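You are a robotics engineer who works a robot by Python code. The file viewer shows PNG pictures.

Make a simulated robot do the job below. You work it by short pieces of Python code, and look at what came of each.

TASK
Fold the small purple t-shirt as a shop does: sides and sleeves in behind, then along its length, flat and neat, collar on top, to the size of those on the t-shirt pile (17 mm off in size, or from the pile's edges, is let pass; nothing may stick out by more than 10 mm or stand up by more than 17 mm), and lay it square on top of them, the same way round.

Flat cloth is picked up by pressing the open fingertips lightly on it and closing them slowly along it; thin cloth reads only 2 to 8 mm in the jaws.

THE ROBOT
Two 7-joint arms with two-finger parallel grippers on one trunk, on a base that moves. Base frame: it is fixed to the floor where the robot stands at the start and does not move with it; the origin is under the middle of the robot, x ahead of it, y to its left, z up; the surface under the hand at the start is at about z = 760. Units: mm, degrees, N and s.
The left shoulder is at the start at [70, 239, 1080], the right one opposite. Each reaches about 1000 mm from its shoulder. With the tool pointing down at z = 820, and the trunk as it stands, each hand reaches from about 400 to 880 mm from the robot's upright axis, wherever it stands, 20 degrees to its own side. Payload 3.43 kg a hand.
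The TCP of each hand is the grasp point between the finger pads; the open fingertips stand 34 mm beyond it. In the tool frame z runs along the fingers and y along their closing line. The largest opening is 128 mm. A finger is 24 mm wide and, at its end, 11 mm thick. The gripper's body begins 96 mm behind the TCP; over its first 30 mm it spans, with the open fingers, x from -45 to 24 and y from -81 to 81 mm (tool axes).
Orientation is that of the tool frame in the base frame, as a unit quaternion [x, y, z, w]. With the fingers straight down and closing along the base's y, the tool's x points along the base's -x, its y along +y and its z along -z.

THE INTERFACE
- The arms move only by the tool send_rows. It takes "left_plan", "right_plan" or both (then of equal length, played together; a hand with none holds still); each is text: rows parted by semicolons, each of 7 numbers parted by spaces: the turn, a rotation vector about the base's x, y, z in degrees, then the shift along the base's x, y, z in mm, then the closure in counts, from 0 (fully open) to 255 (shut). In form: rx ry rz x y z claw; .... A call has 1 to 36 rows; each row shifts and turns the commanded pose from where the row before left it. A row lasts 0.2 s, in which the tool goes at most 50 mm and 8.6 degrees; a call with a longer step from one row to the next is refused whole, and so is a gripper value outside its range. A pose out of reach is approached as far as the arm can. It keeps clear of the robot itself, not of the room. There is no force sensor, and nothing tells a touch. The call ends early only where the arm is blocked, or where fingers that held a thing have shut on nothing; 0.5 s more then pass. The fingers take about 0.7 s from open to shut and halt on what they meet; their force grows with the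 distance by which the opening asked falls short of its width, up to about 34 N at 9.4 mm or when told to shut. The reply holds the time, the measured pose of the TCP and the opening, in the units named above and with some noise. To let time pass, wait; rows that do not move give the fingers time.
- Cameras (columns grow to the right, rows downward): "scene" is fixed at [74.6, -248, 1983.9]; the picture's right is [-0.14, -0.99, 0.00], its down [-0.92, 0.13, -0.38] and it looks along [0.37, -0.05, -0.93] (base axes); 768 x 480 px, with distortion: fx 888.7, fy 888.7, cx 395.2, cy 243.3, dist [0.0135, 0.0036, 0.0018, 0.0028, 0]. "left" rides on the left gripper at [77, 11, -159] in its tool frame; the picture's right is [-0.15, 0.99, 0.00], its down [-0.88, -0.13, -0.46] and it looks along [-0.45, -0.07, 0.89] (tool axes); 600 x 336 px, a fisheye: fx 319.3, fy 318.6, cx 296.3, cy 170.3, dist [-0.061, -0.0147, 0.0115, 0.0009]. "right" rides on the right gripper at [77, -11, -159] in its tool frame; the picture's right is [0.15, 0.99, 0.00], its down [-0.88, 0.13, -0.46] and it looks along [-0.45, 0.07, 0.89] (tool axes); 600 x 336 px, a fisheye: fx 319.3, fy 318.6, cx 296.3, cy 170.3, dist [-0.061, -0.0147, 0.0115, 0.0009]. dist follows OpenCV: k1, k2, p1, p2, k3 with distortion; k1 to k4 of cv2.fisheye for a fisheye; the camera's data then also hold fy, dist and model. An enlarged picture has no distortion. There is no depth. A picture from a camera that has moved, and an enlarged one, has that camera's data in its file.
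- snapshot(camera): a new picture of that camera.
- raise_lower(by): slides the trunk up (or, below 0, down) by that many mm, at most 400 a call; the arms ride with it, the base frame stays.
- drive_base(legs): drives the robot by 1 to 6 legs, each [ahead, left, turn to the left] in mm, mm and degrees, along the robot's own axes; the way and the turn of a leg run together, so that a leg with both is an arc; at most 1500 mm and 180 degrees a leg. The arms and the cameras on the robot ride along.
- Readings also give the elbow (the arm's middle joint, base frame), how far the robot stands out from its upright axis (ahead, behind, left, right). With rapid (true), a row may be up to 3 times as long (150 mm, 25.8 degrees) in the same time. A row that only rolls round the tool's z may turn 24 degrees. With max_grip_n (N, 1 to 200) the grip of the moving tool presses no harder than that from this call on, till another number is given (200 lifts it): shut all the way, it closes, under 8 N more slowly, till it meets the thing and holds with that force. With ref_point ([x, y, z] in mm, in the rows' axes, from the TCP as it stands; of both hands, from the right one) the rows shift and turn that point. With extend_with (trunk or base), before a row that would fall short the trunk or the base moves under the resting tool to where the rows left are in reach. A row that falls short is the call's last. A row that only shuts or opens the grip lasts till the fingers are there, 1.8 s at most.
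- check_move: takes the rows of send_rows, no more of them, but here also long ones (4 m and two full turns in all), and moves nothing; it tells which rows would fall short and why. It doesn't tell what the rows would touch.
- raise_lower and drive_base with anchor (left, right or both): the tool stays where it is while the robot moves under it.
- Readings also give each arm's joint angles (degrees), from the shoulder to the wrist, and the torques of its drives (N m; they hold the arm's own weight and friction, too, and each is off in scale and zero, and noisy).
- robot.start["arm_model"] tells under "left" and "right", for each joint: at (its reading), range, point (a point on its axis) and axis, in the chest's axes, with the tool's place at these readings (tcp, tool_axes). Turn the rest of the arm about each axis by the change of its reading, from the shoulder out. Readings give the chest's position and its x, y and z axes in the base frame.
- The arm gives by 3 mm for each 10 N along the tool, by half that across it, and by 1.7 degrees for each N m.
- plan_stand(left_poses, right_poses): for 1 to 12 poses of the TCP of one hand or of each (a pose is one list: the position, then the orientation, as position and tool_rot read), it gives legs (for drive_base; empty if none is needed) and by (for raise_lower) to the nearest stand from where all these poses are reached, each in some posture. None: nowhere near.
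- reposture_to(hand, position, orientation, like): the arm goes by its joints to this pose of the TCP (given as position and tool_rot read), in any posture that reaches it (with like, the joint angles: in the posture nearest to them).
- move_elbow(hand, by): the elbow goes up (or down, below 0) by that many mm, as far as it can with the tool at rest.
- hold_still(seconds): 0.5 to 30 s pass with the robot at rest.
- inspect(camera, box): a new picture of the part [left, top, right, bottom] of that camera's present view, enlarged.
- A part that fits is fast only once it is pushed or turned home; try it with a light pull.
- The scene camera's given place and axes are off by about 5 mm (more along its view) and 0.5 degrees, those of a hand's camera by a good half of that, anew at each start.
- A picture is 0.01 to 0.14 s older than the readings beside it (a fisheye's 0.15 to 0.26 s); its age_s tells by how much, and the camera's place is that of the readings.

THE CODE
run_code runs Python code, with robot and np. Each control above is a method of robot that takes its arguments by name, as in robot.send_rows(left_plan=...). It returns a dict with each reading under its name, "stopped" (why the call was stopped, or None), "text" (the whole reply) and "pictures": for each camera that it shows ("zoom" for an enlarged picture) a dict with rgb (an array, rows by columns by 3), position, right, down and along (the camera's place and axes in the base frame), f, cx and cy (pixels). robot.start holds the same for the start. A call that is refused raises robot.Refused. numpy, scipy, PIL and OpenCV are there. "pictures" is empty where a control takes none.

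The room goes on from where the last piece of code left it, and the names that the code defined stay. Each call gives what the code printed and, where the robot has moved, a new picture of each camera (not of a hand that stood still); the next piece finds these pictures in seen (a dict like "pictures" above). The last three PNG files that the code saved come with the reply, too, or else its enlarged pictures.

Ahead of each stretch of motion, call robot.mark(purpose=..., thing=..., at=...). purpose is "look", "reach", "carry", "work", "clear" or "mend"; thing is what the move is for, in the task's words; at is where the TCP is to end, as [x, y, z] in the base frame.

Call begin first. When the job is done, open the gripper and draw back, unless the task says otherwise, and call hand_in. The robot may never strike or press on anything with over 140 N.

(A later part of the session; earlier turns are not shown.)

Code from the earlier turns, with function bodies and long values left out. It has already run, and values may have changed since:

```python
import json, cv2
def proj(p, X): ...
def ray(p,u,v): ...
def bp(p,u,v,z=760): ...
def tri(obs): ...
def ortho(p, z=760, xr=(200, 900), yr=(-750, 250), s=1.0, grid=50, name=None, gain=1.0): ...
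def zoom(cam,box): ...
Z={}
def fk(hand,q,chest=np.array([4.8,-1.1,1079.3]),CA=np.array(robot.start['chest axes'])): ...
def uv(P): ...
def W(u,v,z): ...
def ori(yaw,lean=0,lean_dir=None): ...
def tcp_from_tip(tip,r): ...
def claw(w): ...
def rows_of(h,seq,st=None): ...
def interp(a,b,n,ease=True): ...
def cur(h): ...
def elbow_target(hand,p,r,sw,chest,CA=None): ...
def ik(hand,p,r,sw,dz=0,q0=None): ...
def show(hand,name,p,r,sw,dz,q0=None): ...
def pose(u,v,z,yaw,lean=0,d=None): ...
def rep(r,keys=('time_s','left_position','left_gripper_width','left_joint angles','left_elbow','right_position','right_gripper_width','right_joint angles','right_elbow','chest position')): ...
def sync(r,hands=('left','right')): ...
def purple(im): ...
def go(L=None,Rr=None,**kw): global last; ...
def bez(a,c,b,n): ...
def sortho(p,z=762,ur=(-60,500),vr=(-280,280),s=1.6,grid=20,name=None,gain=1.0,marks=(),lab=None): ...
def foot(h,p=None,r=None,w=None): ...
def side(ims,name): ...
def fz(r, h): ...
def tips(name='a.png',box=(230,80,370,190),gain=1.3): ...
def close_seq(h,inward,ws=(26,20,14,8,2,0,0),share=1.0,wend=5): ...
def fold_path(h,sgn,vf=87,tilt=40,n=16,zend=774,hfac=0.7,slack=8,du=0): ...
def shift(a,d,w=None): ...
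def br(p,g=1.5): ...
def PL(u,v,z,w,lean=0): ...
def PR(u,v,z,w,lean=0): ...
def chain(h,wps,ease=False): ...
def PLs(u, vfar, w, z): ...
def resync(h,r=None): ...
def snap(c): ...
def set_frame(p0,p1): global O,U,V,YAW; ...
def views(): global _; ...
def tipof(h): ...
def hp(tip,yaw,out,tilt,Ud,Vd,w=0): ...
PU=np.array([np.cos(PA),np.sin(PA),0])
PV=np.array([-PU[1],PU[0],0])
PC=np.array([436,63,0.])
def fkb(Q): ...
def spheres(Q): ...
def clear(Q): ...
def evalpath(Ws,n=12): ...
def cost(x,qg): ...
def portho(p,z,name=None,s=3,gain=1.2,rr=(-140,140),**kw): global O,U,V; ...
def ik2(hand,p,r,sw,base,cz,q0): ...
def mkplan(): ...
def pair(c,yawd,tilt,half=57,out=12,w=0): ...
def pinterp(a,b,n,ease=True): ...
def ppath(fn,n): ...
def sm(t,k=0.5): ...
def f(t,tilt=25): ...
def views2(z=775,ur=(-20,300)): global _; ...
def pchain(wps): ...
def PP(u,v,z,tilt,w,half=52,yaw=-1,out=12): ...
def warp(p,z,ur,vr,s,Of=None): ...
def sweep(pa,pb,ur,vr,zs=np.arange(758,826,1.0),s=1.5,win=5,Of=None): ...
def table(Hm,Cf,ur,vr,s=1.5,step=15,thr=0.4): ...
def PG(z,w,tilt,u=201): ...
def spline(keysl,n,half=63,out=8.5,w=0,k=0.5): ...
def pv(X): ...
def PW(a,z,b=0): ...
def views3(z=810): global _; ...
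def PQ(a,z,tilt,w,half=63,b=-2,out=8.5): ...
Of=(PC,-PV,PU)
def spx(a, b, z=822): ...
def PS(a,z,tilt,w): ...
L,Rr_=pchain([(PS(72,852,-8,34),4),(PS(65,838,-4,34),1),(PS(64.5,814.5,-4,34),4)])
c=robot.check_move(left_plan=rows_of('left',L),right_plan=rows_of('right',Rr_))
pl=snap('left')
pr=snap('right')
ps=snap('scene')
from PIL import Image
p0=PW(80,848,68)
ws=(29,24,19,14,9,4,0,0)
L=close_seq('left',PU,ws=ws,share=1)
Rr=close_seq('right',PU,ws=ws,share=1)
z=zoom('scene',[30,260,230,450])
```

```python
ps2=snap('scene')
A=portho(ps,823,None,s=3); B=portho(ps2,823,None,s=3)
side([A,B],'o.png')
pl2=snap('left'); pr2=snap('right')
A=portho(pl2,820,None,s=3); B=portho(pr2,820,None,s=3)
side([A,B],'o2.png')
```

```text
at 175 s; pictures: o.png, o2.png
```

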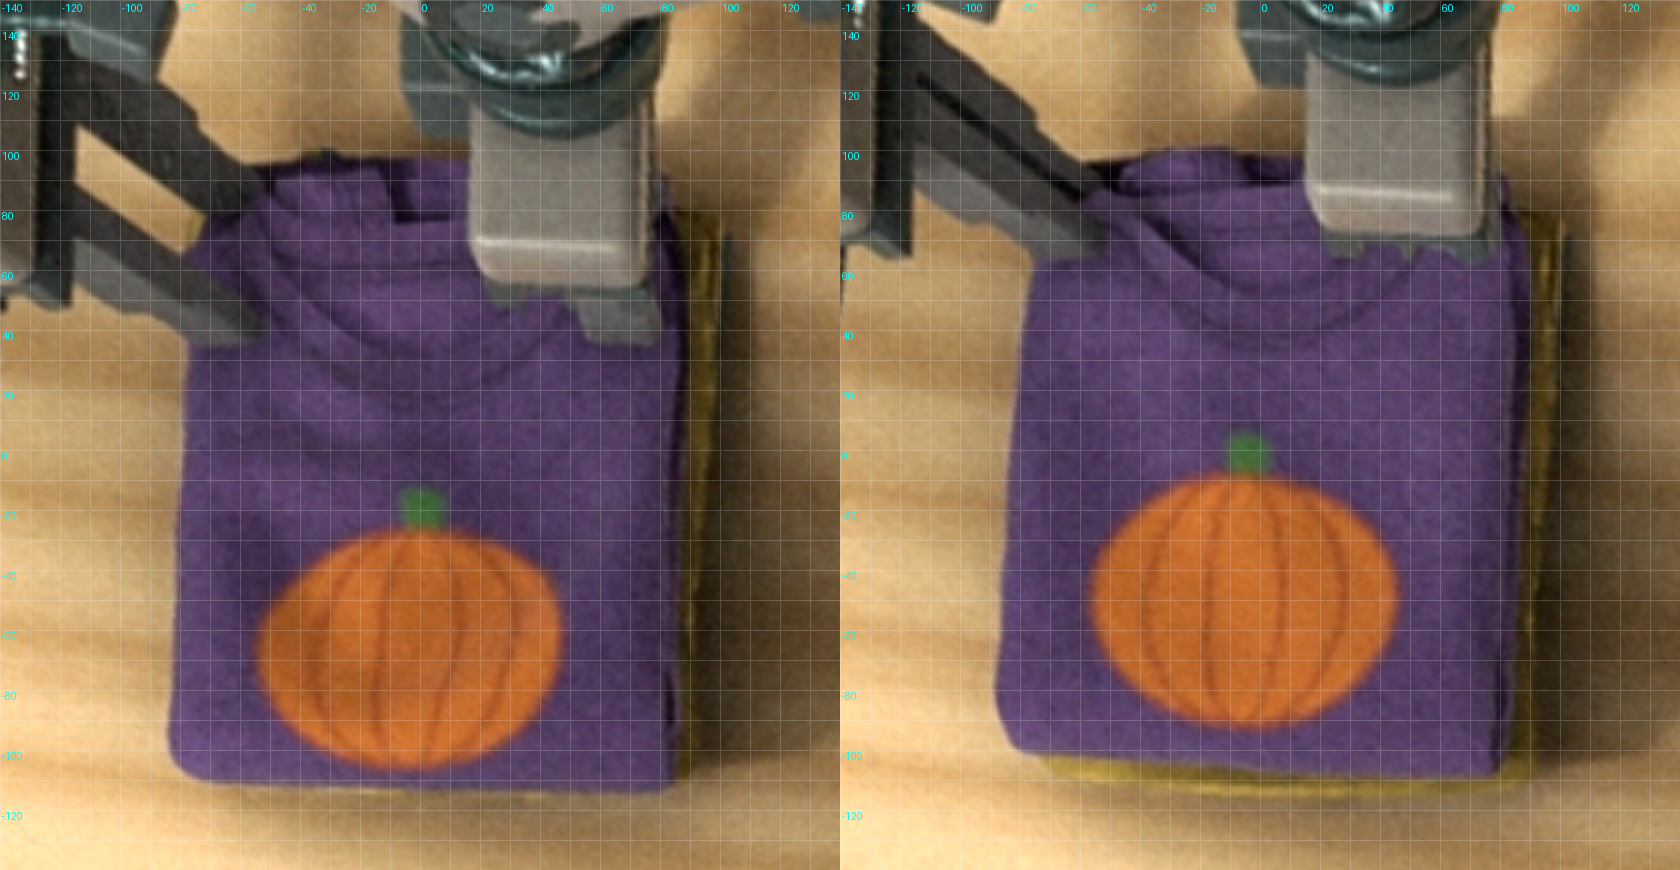

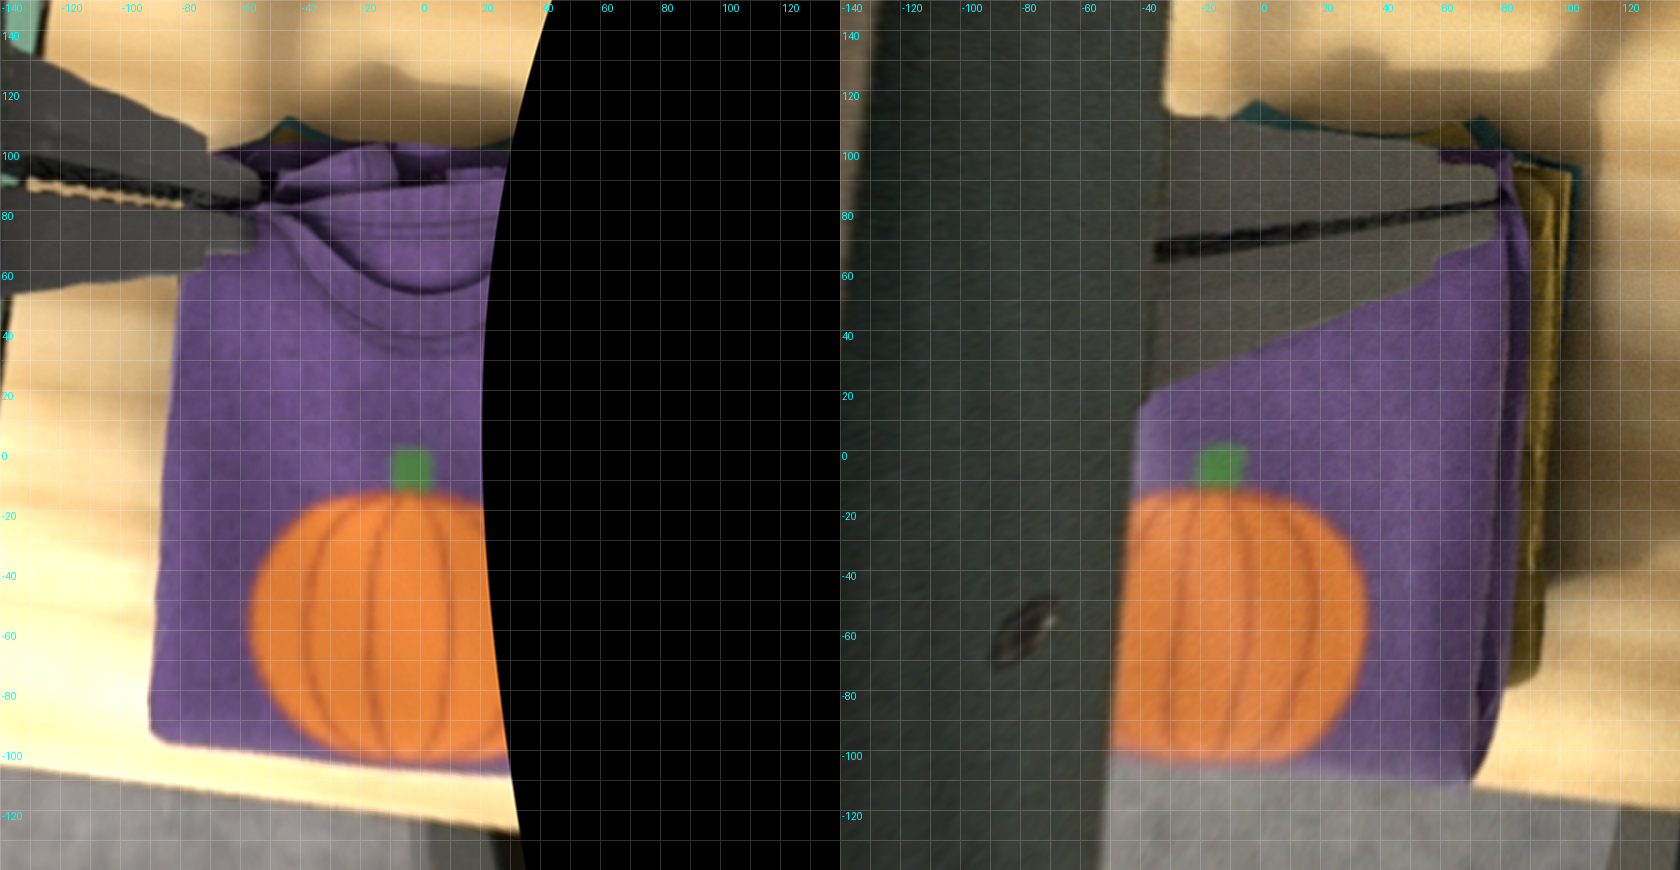

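```python
tgt=(PS(86,827,-25,0)[0],PS(89,827,-25,0)[1])
mid=(PS(80,822,-11,0)[0],PS(81,822,-11,0)[1])
L,Rr=pchain([(mid,2),(tgt,4)])
c=robot.check_move(left_plan=rows_of('left',L),right_plan=rows_of('right',Rr)); print(c['text'][:400])
robot.mark(purpose='mend',thing='purple t-shirt: draw the top half over the hem',at=[float(x) for x in tgt[0][0]])
r=go(L,Rr)
tips(box=(200,60,400,200))
z=zoom('scene',[30,250,230,450]); Image.fromarray(z['rgb']).save('s.png')
portho(z,823,'o.png')
```

```text
every row is in reach
left pos [548.8, 116.1, 857.3] err [ 1.  -0.4 -0.2] rot err [-0.1 -0.   0.1] w 3.8 elbow [470.0, 408.0, 1157.0] 
   q [74.6, 47.5, -92.9, 94.2, -77.0, 85.6, -39.6] tq [25.04, 4.49, 10.04, 1.07, 0.58, 0.02, 0.01]
right pos [524.8, -25.5, 857.2] err [ 0.1 -0.8 -0.3] rot err [-0.3  0.1 -0.4] w 1.9 elbow [402.0, -326.0, 1168.0] 
   q [81.2, -1.8, -104.3, 67.2, 113.7, -77.1, -28.1] tq [28.72, -1.53, 8.66, 1.39, 1.07, -0.12, -0.03]
t 176.6 stopped None chest [-18.1, -14.1, 1241.5]
at 177 s; pictures: scene, right, left, a.png, s.png, o.png
```

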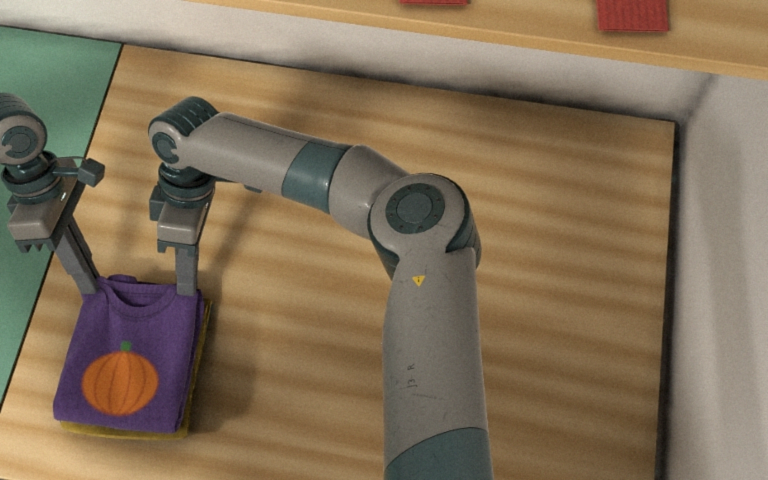

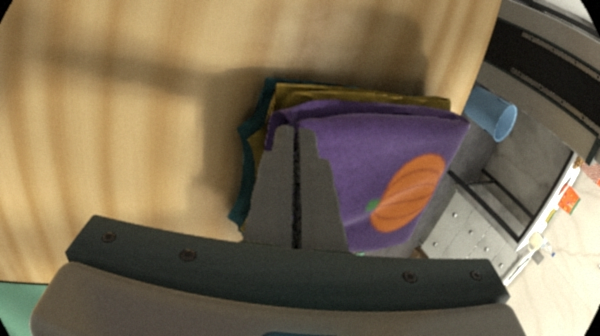

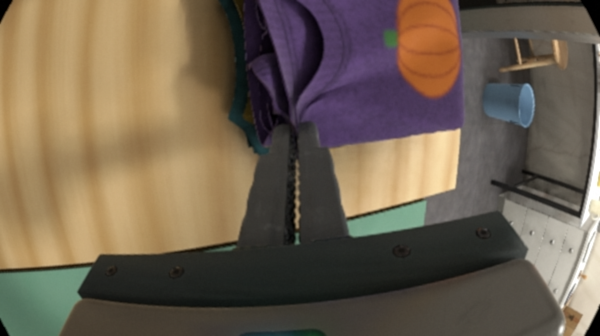

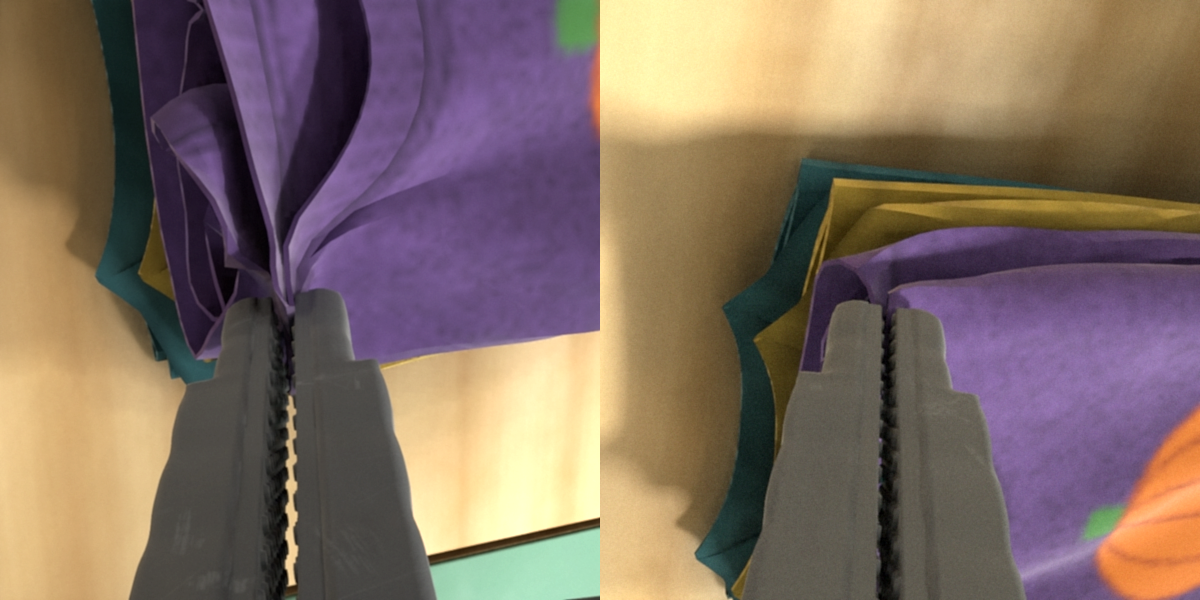

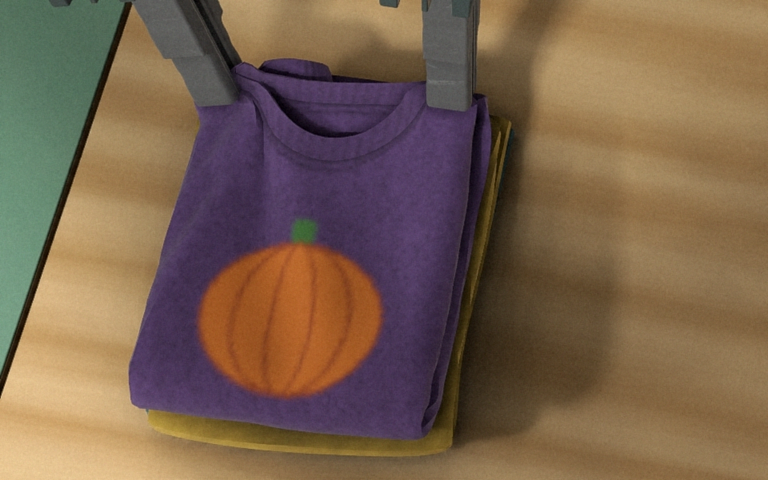

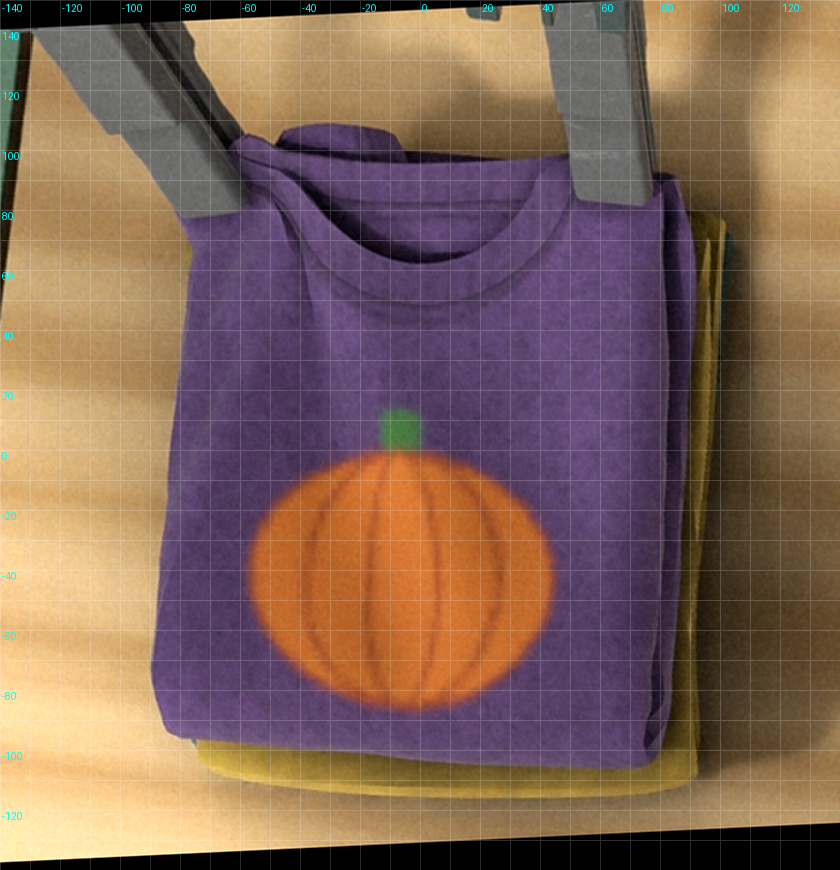

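```python
def two(aL,aR,z,t,w): return (PS(aL,z,t,w)[0],PS(aR,z,t,w)[1])
wps=[(two(89,92,827,-25,9),1),(two(93,96,827.5,-25,17),1),(two(96,99,828,-25,23),1),(two(97,100,829,-25,24),1),
     (two(108,110,846,-24,24),3),(two(118,118,895,-14,24),4)]
L,Rr=pchain(wps)
c=robot.check_move(left_plan=rows_of('left',L),right_plan=rows_of('right',Rr)); print(c['text'][:600])
if 'every row' in c['text']:
    robot.mark(purpose='clear',thing='purple t-shirt',at=[float(x) for x in wps[-1][0][0][0]])
    r=go(L,Rr)
    tips(box=(200,20,460,220))
    z=zoom('scene',[30,250,230,450]); Image.fromarray(z['rgb']).save('s.png')
    portho(z,820,'o.png')
```

```text
every row is in reach
left pos [574.8, 111.6, 926.6] err [ 1.5 -0.2 -1. ] rot err [ 0.1 -0.1  0. ] w 22.8 elbow [466.0, 427.0, 1199.0] 
   q [81.9, 50.8, -91.6, 101.9, -80.6, 84.4, -35.0] tq [24.89, 3.36, 9.74, 1.19, 0.67, -0.04, -0.09]
right pos [547.9, -29.1, 927.2] err [ 0.6 -0.3 -0.4] rot err [-0.2  0.3 -0.2] w 22.9 elbow [406.0, -344.0, 1236.1] 
   q [90.4, 0.4, -104.5, 76.6, 110.3, -73.0, -21.6] tq [28.37, 0.49, 8.78, 0.96, 0.81, 0.1, 0.02]
t 179.6 stopped None chest [-17.6, -14.1, 1241.2]
at 180 s; pictures: scene, right, left, a.png, s.png, o.png
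```

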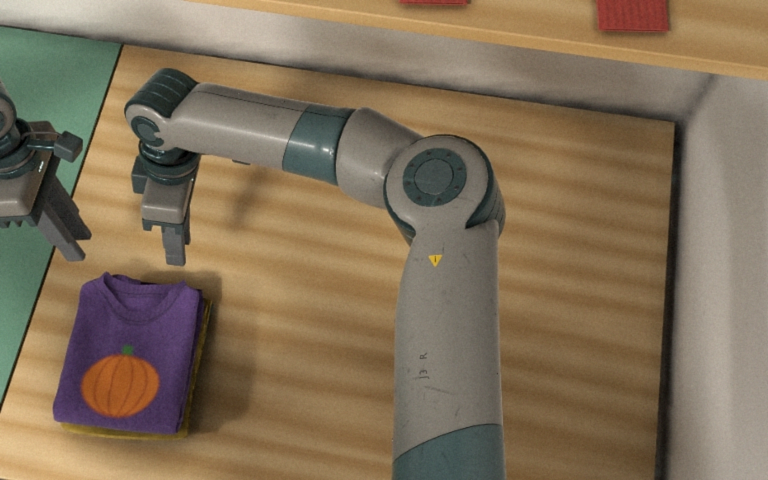

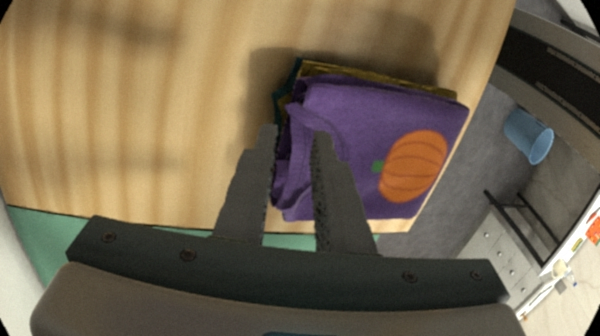

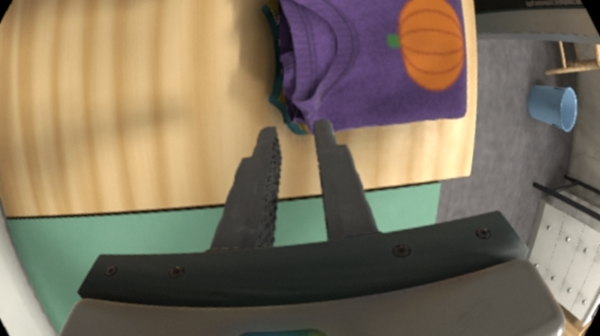

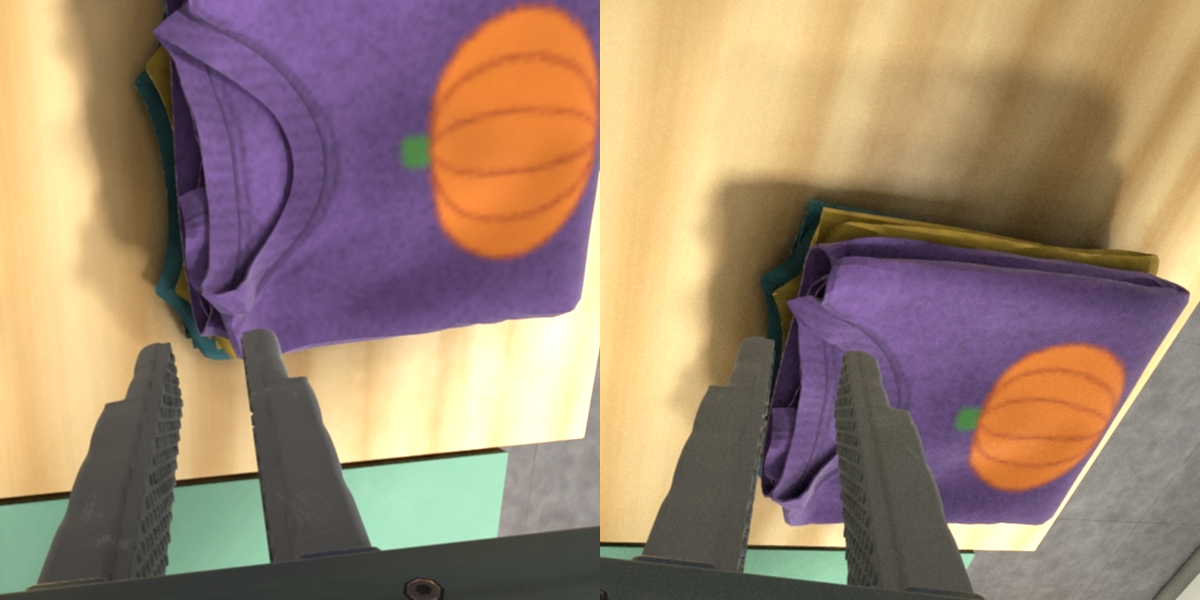

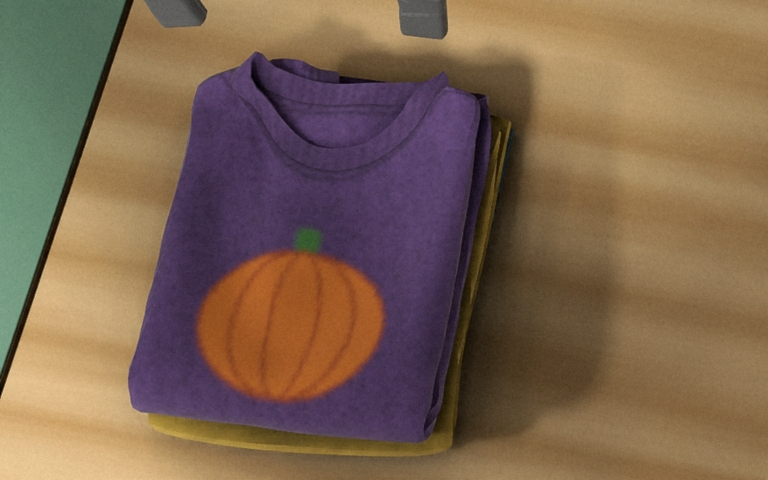

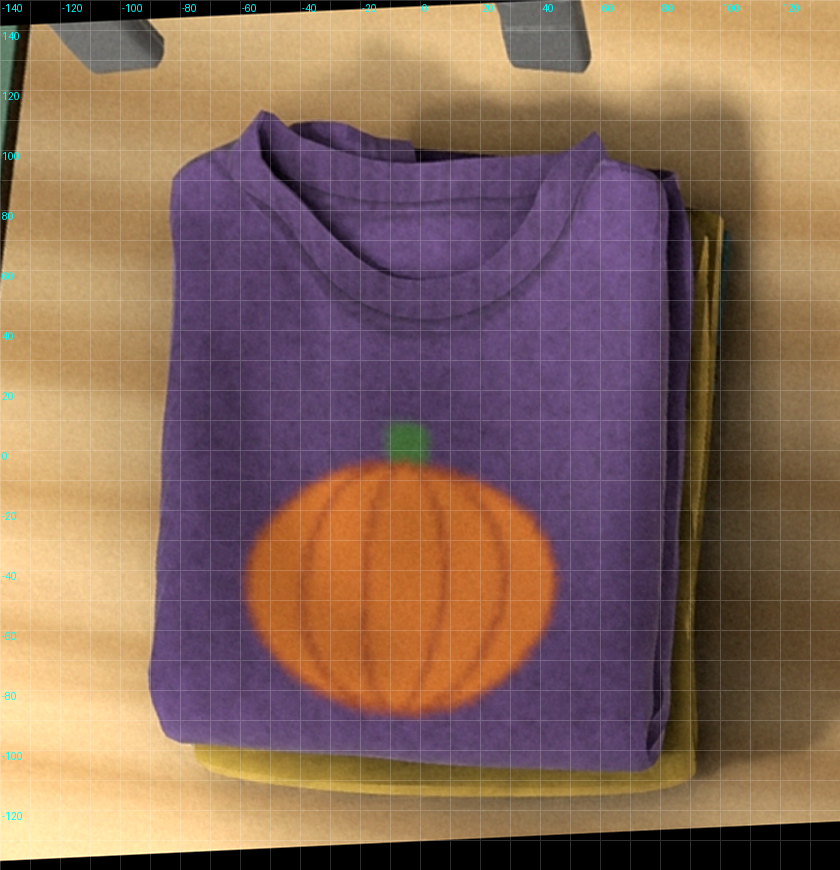

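```python
zs_=zoom('scene',[30,255,230,450])
zl=zoom('left',[250,0,490,170]); zr=zoom('right',[250,40,490,240])
Image.fromarray(zl['rgb']).save('l.png'); Image.fromarray(zr['rgb']).save('r.png'); Image.fromarray(zs_['rgb']).save('s.png')
print(zl['rgb'].shape,zr['rgb'].shape,zs_['rgb'].shape, pv(zl['position']),pv(zr['position']))
```

```text
(600, 600, 3) (600, 600, 3) (480, 768, 3) [ 157.6   19.3 1093. ] [ 173.8 -169.1 1066.8]
at 180 s; pictures: l.png, r.png, s.png
```

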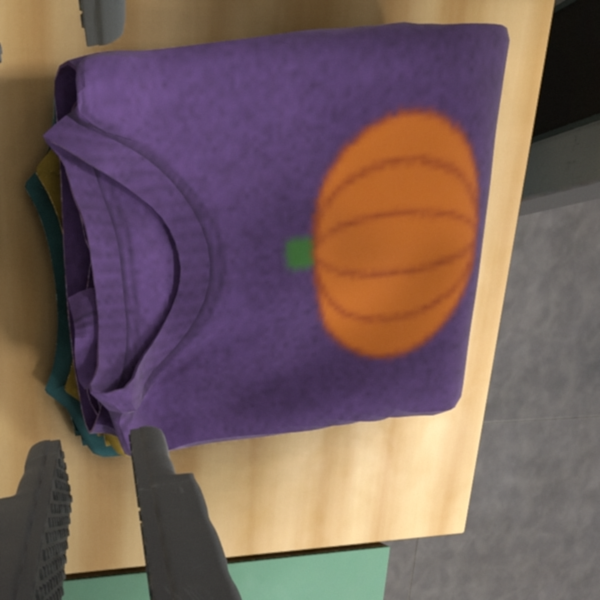

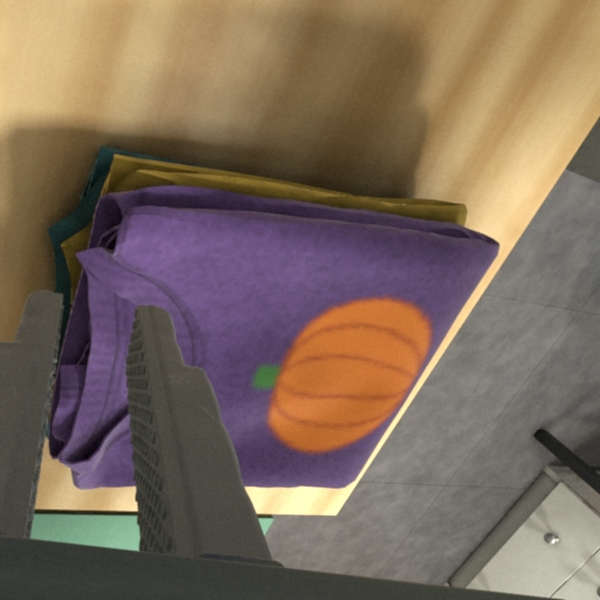

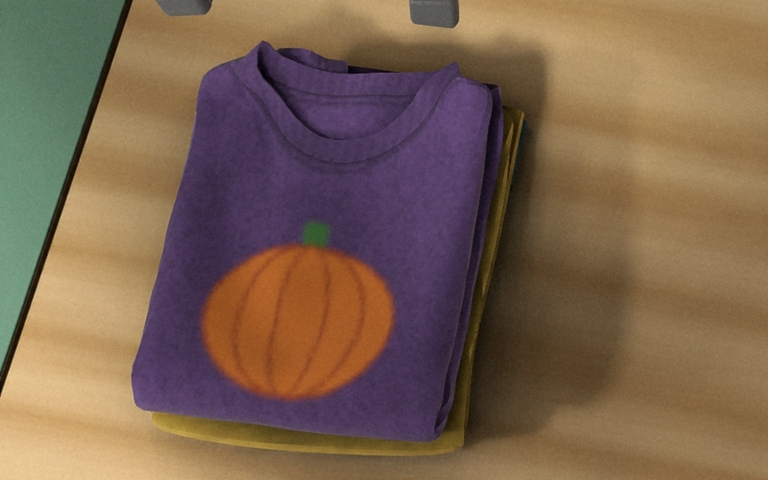

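```python
ur,vr=(-95,95),(-115,120)
Zs=np.arange(800,852,1.0)
for nm,(a,b) in dict(LS=(zl,zs_),RS=(zr,zs_),LR=(zl,zr)).items():
    Hm,Cf=sweep(a,b,ur,vr,zs=Zs,Of=Of,win=6); print(nm); table(Hm,Cf,ur,vr,step=12,thr=0.35)
for nm,o in dict(Rtip=[(zl,44,137),(zr,76,255),(zs_,456,62)],Ltip=[(zl,94,400),(zr,60,461),(zs_,263,41)],
                 stem=[(zl,299,253),(zr,265,377),(zs_,316,234)],flapin=[(zl,69,295),(zr,60,366),(zs_,347,63)],
                 Rsh=[(zl,78,60),(zr,124,209),(zs_,488,90)],Lsh=[(zr,78,486),(zs_,203,77)],
                 tealL=[(zl,45,388)],neck=[(zl,178,265),(zs_,338,139)]).items():
    if len(o)>1:
        X,e=tri(o); print(nm,pv(X),e)
```

```text
LS
   v\u  -90  -78  -66  -54  -42  -30  -18   -6    6   18   30   42   54   66   78   90
   115  834  800  846    .  801  800  800  800  823  824  817  815  826  851  847    .
   103  806  801    .  844  827  829  800    .  820  821  818    .    .    .  815  830
    91    .    .    .  829  831  824  822  820  821  821  819  821  802  823  812  811
    79    .    .    .  829  830  830  821  820  822  822  819  821  822  824  811  811
    67    .  823  822  823  828  827  823  821  822  820  819  821  822  824  843  843
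    55  816  817  824  823  823  825  822  822  822  821  821  821  822    .  842  842
    43  813  813  824  822  822  825  825  825  823  822  821  821  823  824  810  841
    31  817  818  823  822  822  825  826  825  824  823  822  822  823    .  815  840
    19  817  817    .  823  824  826  827    .  824  823  822  823    .    .  839  839
     7  817  818  827  824  825  826  828  828  824  823  822    .    .    .  837  839
    -5  816  816  828    .  824  826  828  828  827  825    .    .    .    .  837  838
   -17  814  819    .  827  824  825  827  827  826  826  828  825    .    .    .  838
   -29  817  819    .  825  824  824  824  825  820  823  825  835    .    .    .  806
   -41  819  824  824  824  823  822  823  823  821  821  824  825  830    .    .  821
   -53  816  823  832  824  822  822  822  823  824  825  827  831  831    .    .  800
   -65  817  825    .  832  836  838  822  826  827  832  832  834    .    .    .  800
   -77  818    .    .    .  836  835  819  830  830  833  834  835    .    .  839  800
   -89  825  821    .    .    .    .    .  831  832  833  834    .    .    .  839  818
  -101  828  819  815  814  836  836  837  815  815  815    .    .    .    .  841  818
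RS
   v\u  -90  -78  -66  -54  -42  -30  -18   -6    6   18   30   42   54   66   78   90
   115    .    .    .    .    .  827  830  821  821  800  822  815    .  809  816  821
   103  816  819    .    .  825  825  848    .  816  837  814    .    .    .    .    .
    91  826    .    .  812  827  827  849  816  817  816  839    .    .  819    .    .
    79  827  827    .  813  826  825    .  810  810    .    .    .    .    .  840  840
    67    .  828    .    .    .    .    .    .    .    .  807  800    .    .  839  846
    55    .    .    .    .    .    .    .    .    .    .  810    .    .    .  842  846
    43    .    .    .    .    .    .    .    .    .    .    .    .    .    .  842  848
    31    .    .    .    .    .    .    .    .    .    .    .    .    .    .  839  850
    19    .    .    .    .    .    .    .    .    .    .    .    .    .    .    .  851
     7    .    .    .  825    .    .    .    .    .    .    .    .    .    .    .    .
    -5    .    .    .    .    .    .  824  825  825  824    .    .    .    .    .    .
   -17  835  835    .  813  817    .    .    .  828  825  826    .    .    .    .    .
   -29  835  835  803  811    .    .  838  841  833  833  830  831    .    .    .    .
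   -41  835  835    .  837  839  839  838  838    .    .    .  840    .    .    .    .
   -53  836  836    .  835  835  836  839  839    .    .    .    .    .    .    .    .
   -65  836  837    .  834  834  835  837  838    .    .    .    .    .    .    .    .
   -77  835    .    .    .  833    .    .    .    .    .  829  828    .    .    .    .
   -89  805  819    .    .    .    .  838  837  838  829    .    .    .    .    .    .
  -101    .  827  815  814  823  824  824  824  824  824  825  826    .    .    .    .
LR
   v\u  -90  -78  -66  -54  -42  -30  -18   -6    6   18   30   42   54   66   78   90
   115    .  851    .    .    .    .  827  812  806  803  802  804    .    .  807  820
   103  800  851    .    .  825  818  814  813  801    .  848  826    .    .  851    .
    91  800    .    .    .  825  815  806  806  806    .    .  827  827  818  845  845
    79    .    .    .  800  824  822    .    .    .    .    .  828  828  815  845  845
    67  835  827    .  803    .    .    .    .  847    .    .  829  828  850  844  844
    55    .    .    .    .    .    .    .    .    .    .  831  829    .    .  843  843
    43    .    .    .    .    .    .    .    .    .    .    .    .    .    .  817  842
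    31    .    .    .    .    .    .    .    .    .    .    .    .    .    .  842  842
    19    .    .    .    .    .    .    .    .    .    .    .    .    .    .  822  842
     7    .    .  848    .    .    .    .    .    .  815  814    .    .    .    .  825
    -5    .    .  821    .  835  835  851  820  820    .    .    .    .    .  828  807
   -17  830  830    .  833  832  832  833  810  827  824  824    .    .    .  821  811
   -29  831  831  832  833  831  830  831  831  828  828  828  829    .    .  835  812
   -41  831  831  833  833  831  830  830  830  829  830  832  834  836    .  836    .
   -53  831  831    .  833  832  832  831  831  802  803  807  838  838    .    .  805
   -65  832  832  802  803  833  833  833  834  803  803  808  842    .    .    .  811
   -77  831  829  805  805  802  803  833    .  804  805  809    .  806    .  827  811
   -89  818  819  821    .    .    .    .    .  810  810  809    .    .    .  830  810
  -101  817  814  814  815  816  817  818  817  816  814  819  820  820    .    .    .
Rtip [107.9 -55.4 815.1] [1.1, 2.7, 2.2]
Ltip [107.6  49.5 835.5] [2.5, 1.7, 2.9]
stem [  1.5   3.7 827.3] [1.2, 2.9, 2.2]
flapin [106.7   6.8 810.9] [1.4, 3.2, 2.0]
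Rsh [ 90.6 -78.3 820. ] [1.5, 2.5, 1.2]
Lsh [ 91.2  83.7 819.9] [1.8, 1.8]
neck [5.640e+01 5.000e-01 8.213e+02] [0.4, 0.4]
at 180 s; pictures: none, as the robot has not moved
```

```python
def zavg(cam,box,n=5):
    ps_=[zoom(cam,box) for _ in range(n)]
    p=dict(ps_[0]); p['rgb']=np.mean([q['rgb'].astype(np.float32) for q in ps_],0)
    return p
import time; t0=time.time()
ZS=zavg('scene',[45,262,215,440],6); ZL=zavg('left',[270,0,475,145],6); ZR=zavg('right',[270,55,480,230],6)
print(time.time()-t0)
def enh(p,g=2.2):
    a=p['rgb']; a=(a-20)*g; return Image.fromarray(np.clip(a,0,255).astype(np.uint8))
enh(ZS).save('s.png'); enh(ZL,1.8).save('l.png'); enh(ZR,1.6).save('r.png')
```

```text
6.570585250854492
at 180 s; pictures: s.png, l.png, r.png
```

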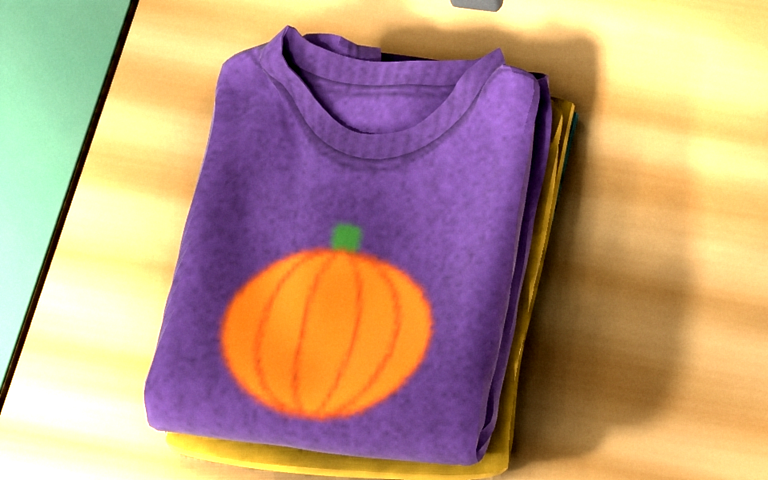

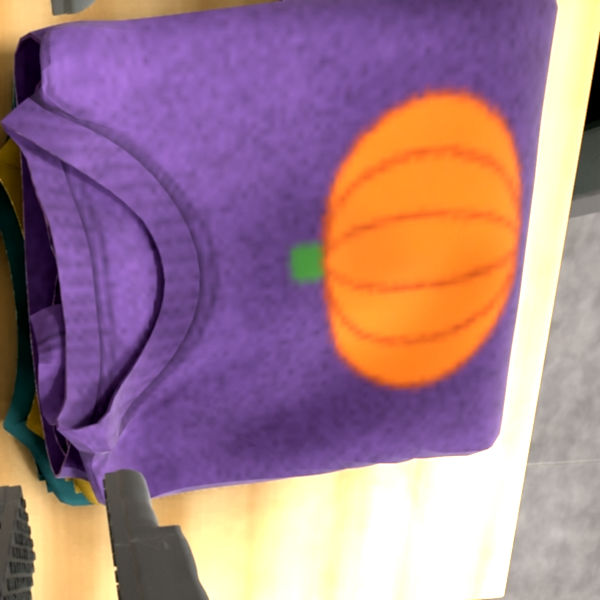

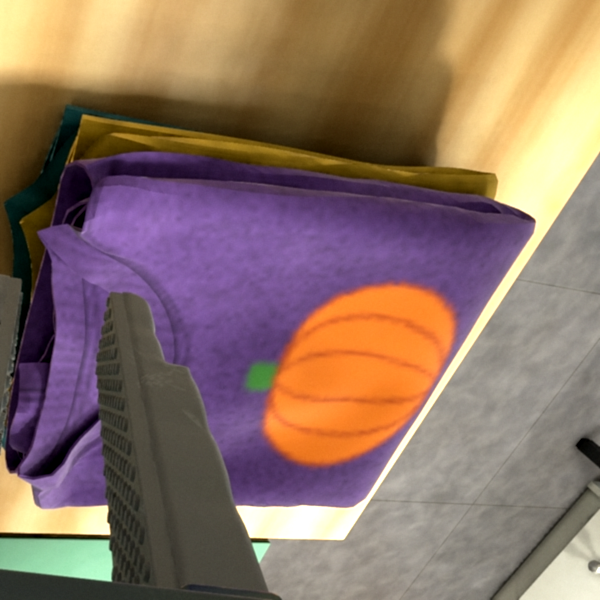

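```python
def shp(p,d):
    q=dict(p); q['position']=np.array(p['position'])+d; return q
def sweep2(pa,pb,ur,vr,zs,deltas=(-4,-3,-2,-1,0,1,2,3,4),win=4,s=1.5):
    c=PW(0,825,0); ga=(np.array(pa['position'])-c); gb=(np.array(pb['position'])-c)
    e=ga/ga[2]-gb/gb[2]; e/=np.linalg.norm(e); n=np.array([-e[1],e[0],0])
    res=[]
    for d in deltas:
        Hm,Cf=sweep(shp(pa,n*d),pb,ur,vr,zs=zs,Of=Of,win=win,s=s); res.append((Hm,Cf))
    Cs=np.array([cv2.GaussianBlur(c_,(0,0),18*s) for _,c_ in res]); k=Cs.argmax(0)
    Hm=np.take_along_axis(np.array([h for h,_ in res]),k[None],0)[0]; Cf=np.take_along_axis(np.array([c_ for _,c_ in res]),k[None],0)[0]
    return Hm,Cf,np.array(deltas)[k]
def hshow(Hm,Cf,thr=0.4,lo=810,hi=845):
    c=cv2.applyColorMap(np.clip((Hm-lo)/(hi-lo)*255,0,255).astype(np.uint8),cv2.COLORMAP_JET)[...,::-1].copy(); c[Cf<thr]=0
    return Image.fromarray(c).resize((c.shape[1]*2,c.shape[0]*2),0)
ZL=zavg('left',[250,0,490,170],6)
t0=time.time()
Hm,Cf,K=sweep2(ZL,ZS,ur,vr,np.arange(806,850,1.0),deltas=(-3,-2,-1,0,1,2,3)); table(Hm,Cf,ur,vr,step=12,thr=0.4); print(np.unique(K,return_counts=True),time.time()-t0)
H2,C2,K2=sweep2(ZR,ZS,ur,vr,np.arange(806,850,1.0),deltas=(-7,-6,-5,-4,-3,-2,0,2,3,4,5,6,7)); table(H2,C2,ur,vr,step=12,thr=0.4); print(np.unique(K2,return_counts=True),time.time()-t0)
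side([hshow(Hm,Cf),hshow(H2,C2)],'h.png')
```

```text
v\u  -90  -78  -66  -54  -42  -30  -18   -6    6   18   30   42   54   66   78   90
   115  834  837  837  807    .    .  836  814  823  824  815  811  828  816  837  836
   103  806  806    .  843  826  825    .    .  818  843  819  813    .  848  814  829
    91  820    .    .  821  826  823  821  820  820  821  817  822  824  825  816  812
    79    .    .    .  825  826  822  820  820  821  821    .  821  824  826  849  812
    67    .  823  823  823  822  822  821  820  821  821  820  821  823  825  847  844
    55  830  824  824  824  821  821  821  821  822  821  821  822  823  824  845  843
    43  824  824  824  822  821  822  824  824  823  822  822  823  823  825  812  843
    31  819  826  824  822  822  823  826  825  824  823  823  823  824  826  815  842
    19  822  826  825  822  824  826  827  826  824  823  823  823  824  829  819  842
     7  825  827  827  823  824  827  828  828  825  823  823  824  826  830  837  841
    -5  823  828  828  825  824  826  828  828  826  824  824  825  827  831  826  841
   -17  819  830  830  826  825  826  827  827  826  824  824  826  828  833    .  806
   -29  827  831  831  828  826  825  828  828  825  825  826  827  831  835  833  809
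   -41  825  832  831  830  827  826  827  827  826  826  828  831  833  836  836    .
   -53  826  831  832  831  828  828  827  827  827  828  831  834  835  837  833  824
   -65  824  831  832  832  831  831  828  829  830  833  833  836  837  838  833  823
   -77  823  831  831  831  832  832  832  832  832  834  835  836  837  837  842  822
   -89  824  819  820    .    .    .  830  830  832  833    .    .  812    .  842  814
  -101  816  818  844  813  835  835  836  837  827  825  810    .    .    .  843  820
(array([-3, -2, -1,  1,  2,  3]), array([ 2506, 66498, 29508,   415,   547,   846])) 8.939051866531372
   v\u  -90  -78  -66  -54  -42  -30  -18   -6    6   18   30   42   54   66   78   90
   115  849  849  849  848  848  848  846  849  820  826  824  817  816    .  818  823
   103  807  821  829  833    .  827  848  822    .  841  817  815    .    .    .  837
    91  819  823  811  811  825  822  820  819  820  820  816    .  823  825    .    .
    79  820  821    .    .  807  823  819  812  813    .    .  820  823  824  818  810
    67  819  822  822    .  806    .    .  842  838    .    .  820  822  823  815  807
    55    .  819  837    .    .    .    .    .    .    .  820  821  822  823  816  814
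    43    .    .    .    .    .    .    .    .  822  821  821  822  822  823  824  806
    31    .    .    .    .    .    .    .    .  823  822  821  822  823  825  813  815
    19    .    .    .    .    .    .    .  826  824  822  822  822  823  827  828  815
     7    .  809  840    .  824  826  828  827  825  823  822  823  825  829  830  808
    -5    .  845    .  826  824  826  828  827  825  824  823  824  826  830  821  822
   -17  838  849  830  826  825  826  827  827  825  823  823  825  828  832  810  808
   -29  839  828  831  828  826  825  827  827  824  823  824  826  830  834  810  813
   -41  828  828  832  830  826  826  826  827  825  825  826  829  833  835  811  807
   -53  828  829  832  831  829  828  827  826  826  826  830  832  835  836  818  834
   -65  830  831  832  832  831  831  829  829  830  833  834  835  836  837  807  811
   -77  830  830    .  831  832  832  832  831  832  833  835  836  836  836  813    .
   -89  827  821  810    .    .    .  839  830  831  832    .    .    .  810  806    .
  -101    .    .  816  815  824  824  825  825  825  825  825    .    .    .    .    .
(array([-7, -6, -5, -4, -3,  0,  2,  3,  4,  5,  7]), array([ 3697,  1020, 55076, 34496,   107,   307,  1810,   253,   102,
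         346,  3106])) 25.8798828125
at 180 s; pictures: h.png
```

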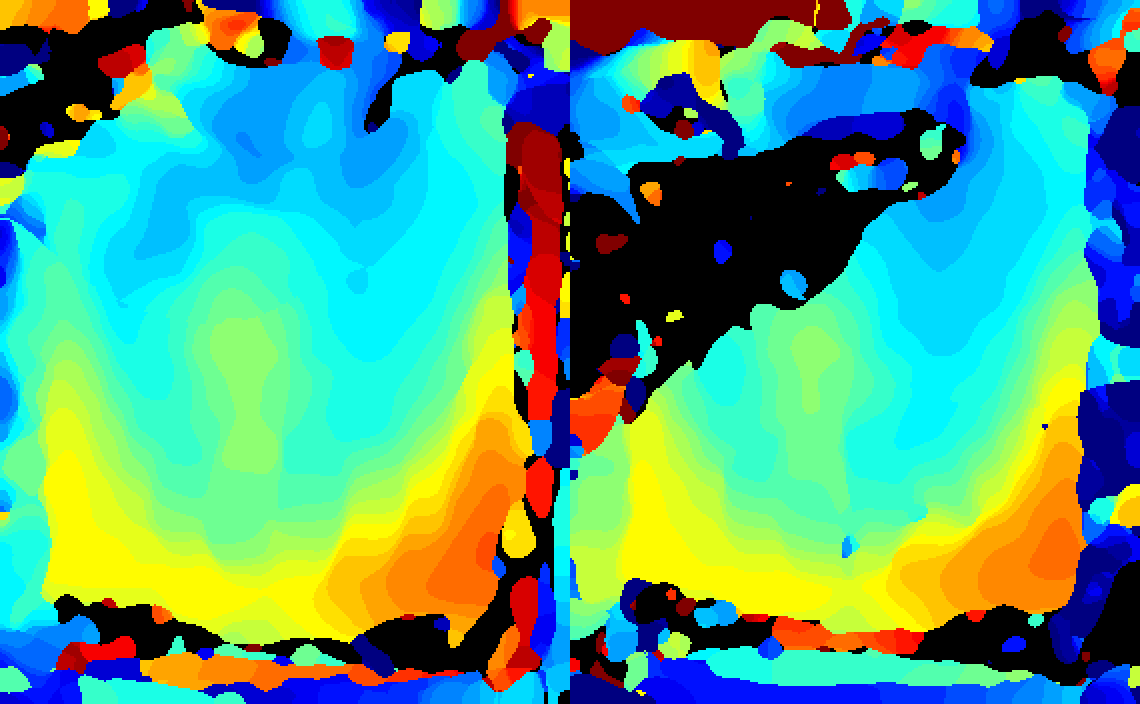

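```python
X=PW(103,828,48)
ims=[]
for cam,p,hw in (('left',snap('left'),32),('right',snap('right'),28),('scene',snap('scene'),40)):
    u,v=proj(p,X)[0]; q=zavg(cam,[int(u-hw),int(v-hw),int(u+hw),int(v+hw)],4); ims.append(enh(q,1.8)); globals()['Q'+cam]=q
side(ims,'a.png')
```

```text
at 180 s; pictures: a.png
```

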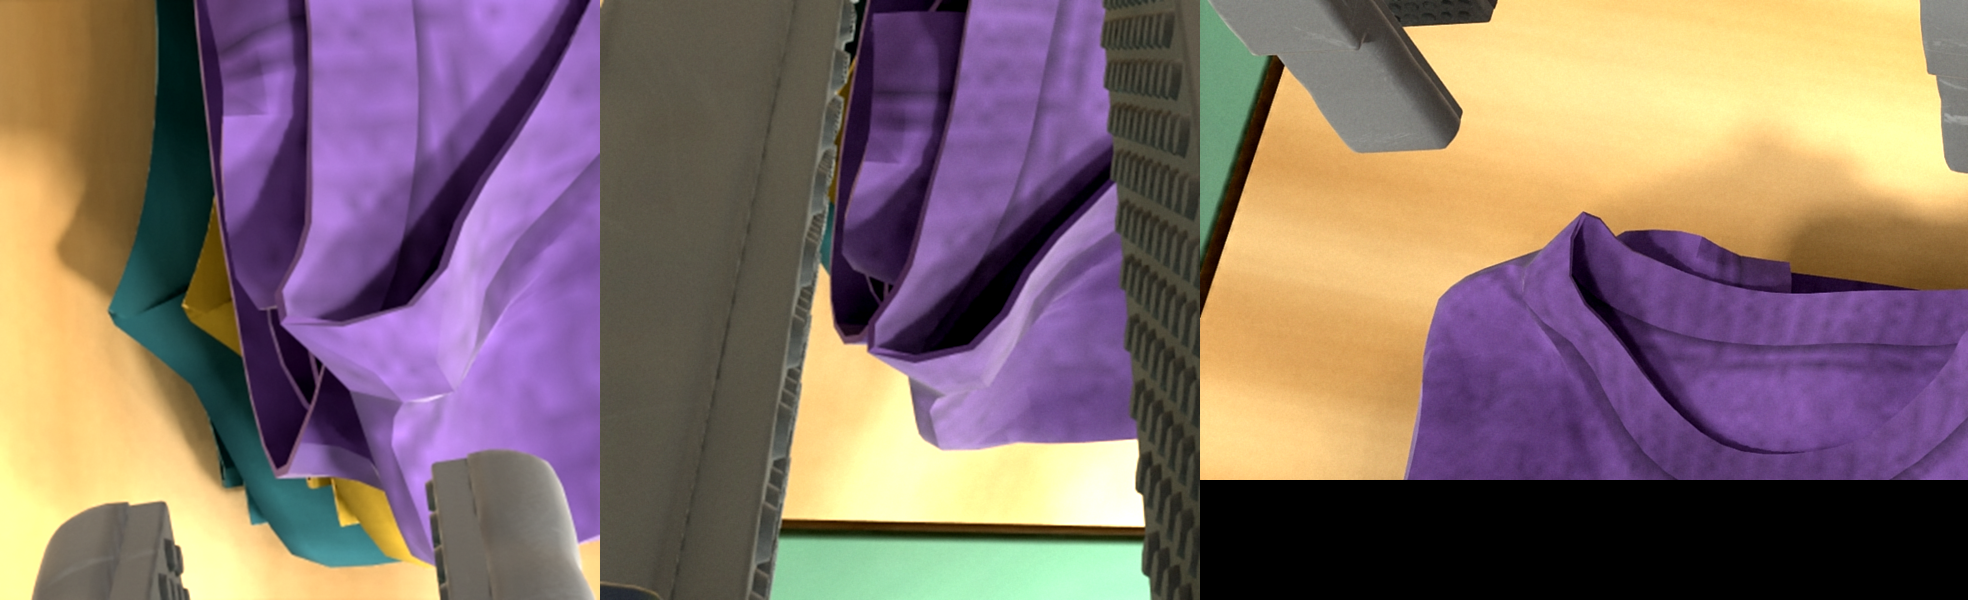

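```python
np.set_printoptions(suppress=True)
for nm,o in dict(tip=[(Qleft,281,315),(Qright,270,350),(Qscene,384,213)],band=[(Qleft,410,308),(Qright,370,346),(Qscene,372,278)],
   base=[(Qleft,458,389),(Qright,388,385),(Qscene,352,315)],hemL=[(Qleft,283,473),(Qright,245,340)],shL=[(Qright,335,446),(Qscene,240,298)],
   flap=[(Qleft,224,115),(Qright,262,162),(Qscene,503,238)],yel=[(Qleft,185,305)],).items():
    if len(o)>1:
        X,e=tri(o); print(nm,pv(X),e)
print('teal tip',pv(bp(Qleft,110,316,765)) , 'yel',[pv(bp(Qleft,185,305,z_)) for z_ in (785,795)])
for a,zz,t in ((-70,811,-8),(-70,811,-15),(-70,865,-15),(-70,811,0)):
    P=PQ(a,zz,t,14,half=60,b=1,out=8.5)
    L,Rr=pchain([(P,8)])
    c=robot.check_move(left_plan=rows_of('left',L),right_plan=rows_of('right',Rr)); print(a,zz,t,c['text'][:500])
```

```text
tip [108.1  47.2 837.4] [0.7, 2.2, 1.6]
band [ 92.7  48.6 835.9] [0.9, 2.4, 2.1]
base [ 86.9  57.6 831.5] [2.2, 4.8, 6.3]
hemL [106.4  69.  813.7] [0.9, 0.9]
shL [ 91.4  83.  821.9] [2.0, 2.0]
flap [108.6  24.7 822.1] [1.0, 2.6, 2.0]
teal tip [118.   50.7 765. ] yel [array([110.,  49., 785.]), array([111.6,  48.1, 795. ])]
-70 811 -8 every row is in reach
-70 811 -15 every row is in reach
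-70 865 -15 every row is in reach
-70 811 0 every row is in reach
at 180 s; pictures: scene
```

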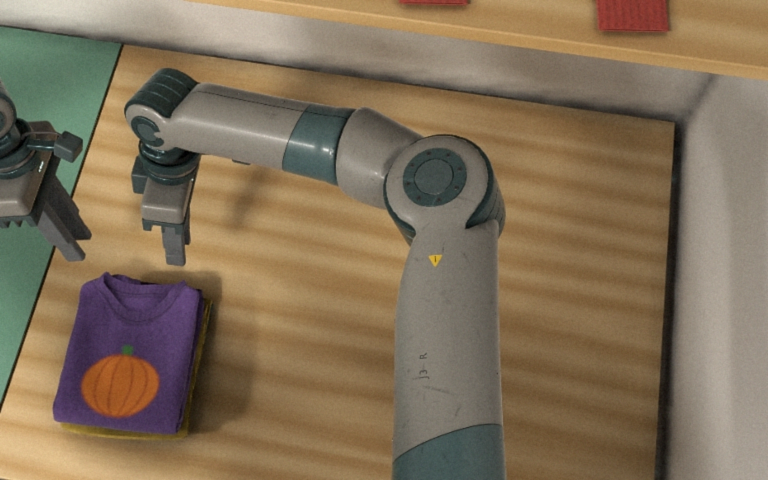

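```python
def nvec(pa,pb):
    c=PW(0,825,0); ga=(np.array(pa['position'])-c); gb=(np.array(pb['position'])-c)
    e=ga/ga[2]-gb/gb[2]; e/=np.linalg.norm(e); return np.array([-e[1],e[0],0])
dL=-1.7*nvec(ZL,ZS); dR=-4.6*nvec(ZR,ZS); print(dL,dR)
X=PW(92,815,-72)
ims=[];Q2={}
for cam,p,hw in (('left',snap('left'),30),('right',snap('right'),34),('scene',snap('scene'),40)):
    u,v=proj(p,X)[0]; q=zavg(cam,[int(u-hw),max(0,int(v-hw)),int(u+hw),int(v+hw)],4); ims.append(enh(q,1.8)); Q2[cam]=q
side(ims,'a.png')
def cortho(p,z,ur=(-100,100),vr=(60,130),s=6,g=1.8):
    H=int((vr[1]-vr[0])*s); Wd=int((ur[1]-ur[0])*s)
    Vv,Uu=np.meshgrid(vr[1]-np.arange(H)/s,ur[0]+np.arange(Wd)/s,indexing='ij')
    q=proj(p,PC*np.array([1,1,0])+Uu.reshape(-1,1)*(-PV)+Vv.reshape(-1,1)*PU+np.array([0,0,z])).reshape(H,Wd,2).astype(np.float32)
    I=cv2.remap(np.asarray(p['rgb'],np.float32),q[...,0],q[...,1],cv2.INTER_LINEAR); I=np.clip((I-15)*g,0,255).astype(np.uint8)
    J=I.copy()
    for u in range(ur[0],ur[1],10):
        cv2.line(J,(int((u-ur[0])*s),0),(int((u-ur[0])*s),H),(255,255,255),1)
    for v in range(vr[0],vr[1],10):
        cv2.line(J,(0,int((vr[1]-v)*s)),(Wd,int((vr[1]-v)*s)),(255,255,255),1)
    I=(0.78*I+0.22*J).astype(np.uint8)
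    for u in range(ur[0],ur[1],20): cv2.putText(I,str(-u),(int((u-ur[0])*s)+2,12),0,0.45,(0,0,255),1)
    for v in range(vr[0],vr[1],10): cv2.putText(I,str(v),(2,int((vr[1]-v)*s)-2),0,0.45,(0,255,255),1)
    return I
ZL2=zavg('left',[240,0,380,150],5); ZS2=zavg('scene',[70,255,220,345],5)
Image.fromarray(np.vstack([cortho(shp(ZL2,dL),820),cortho(shp(ZL2,dL),806),cortho(ZS2,820)])).save('o.png')
```

```text
[ 0.42319137 -1.64648385 -0.        ] [-2.41602071 -3.91444043 -0.        ]
at 180 s; pictures: a.png, o.png
```

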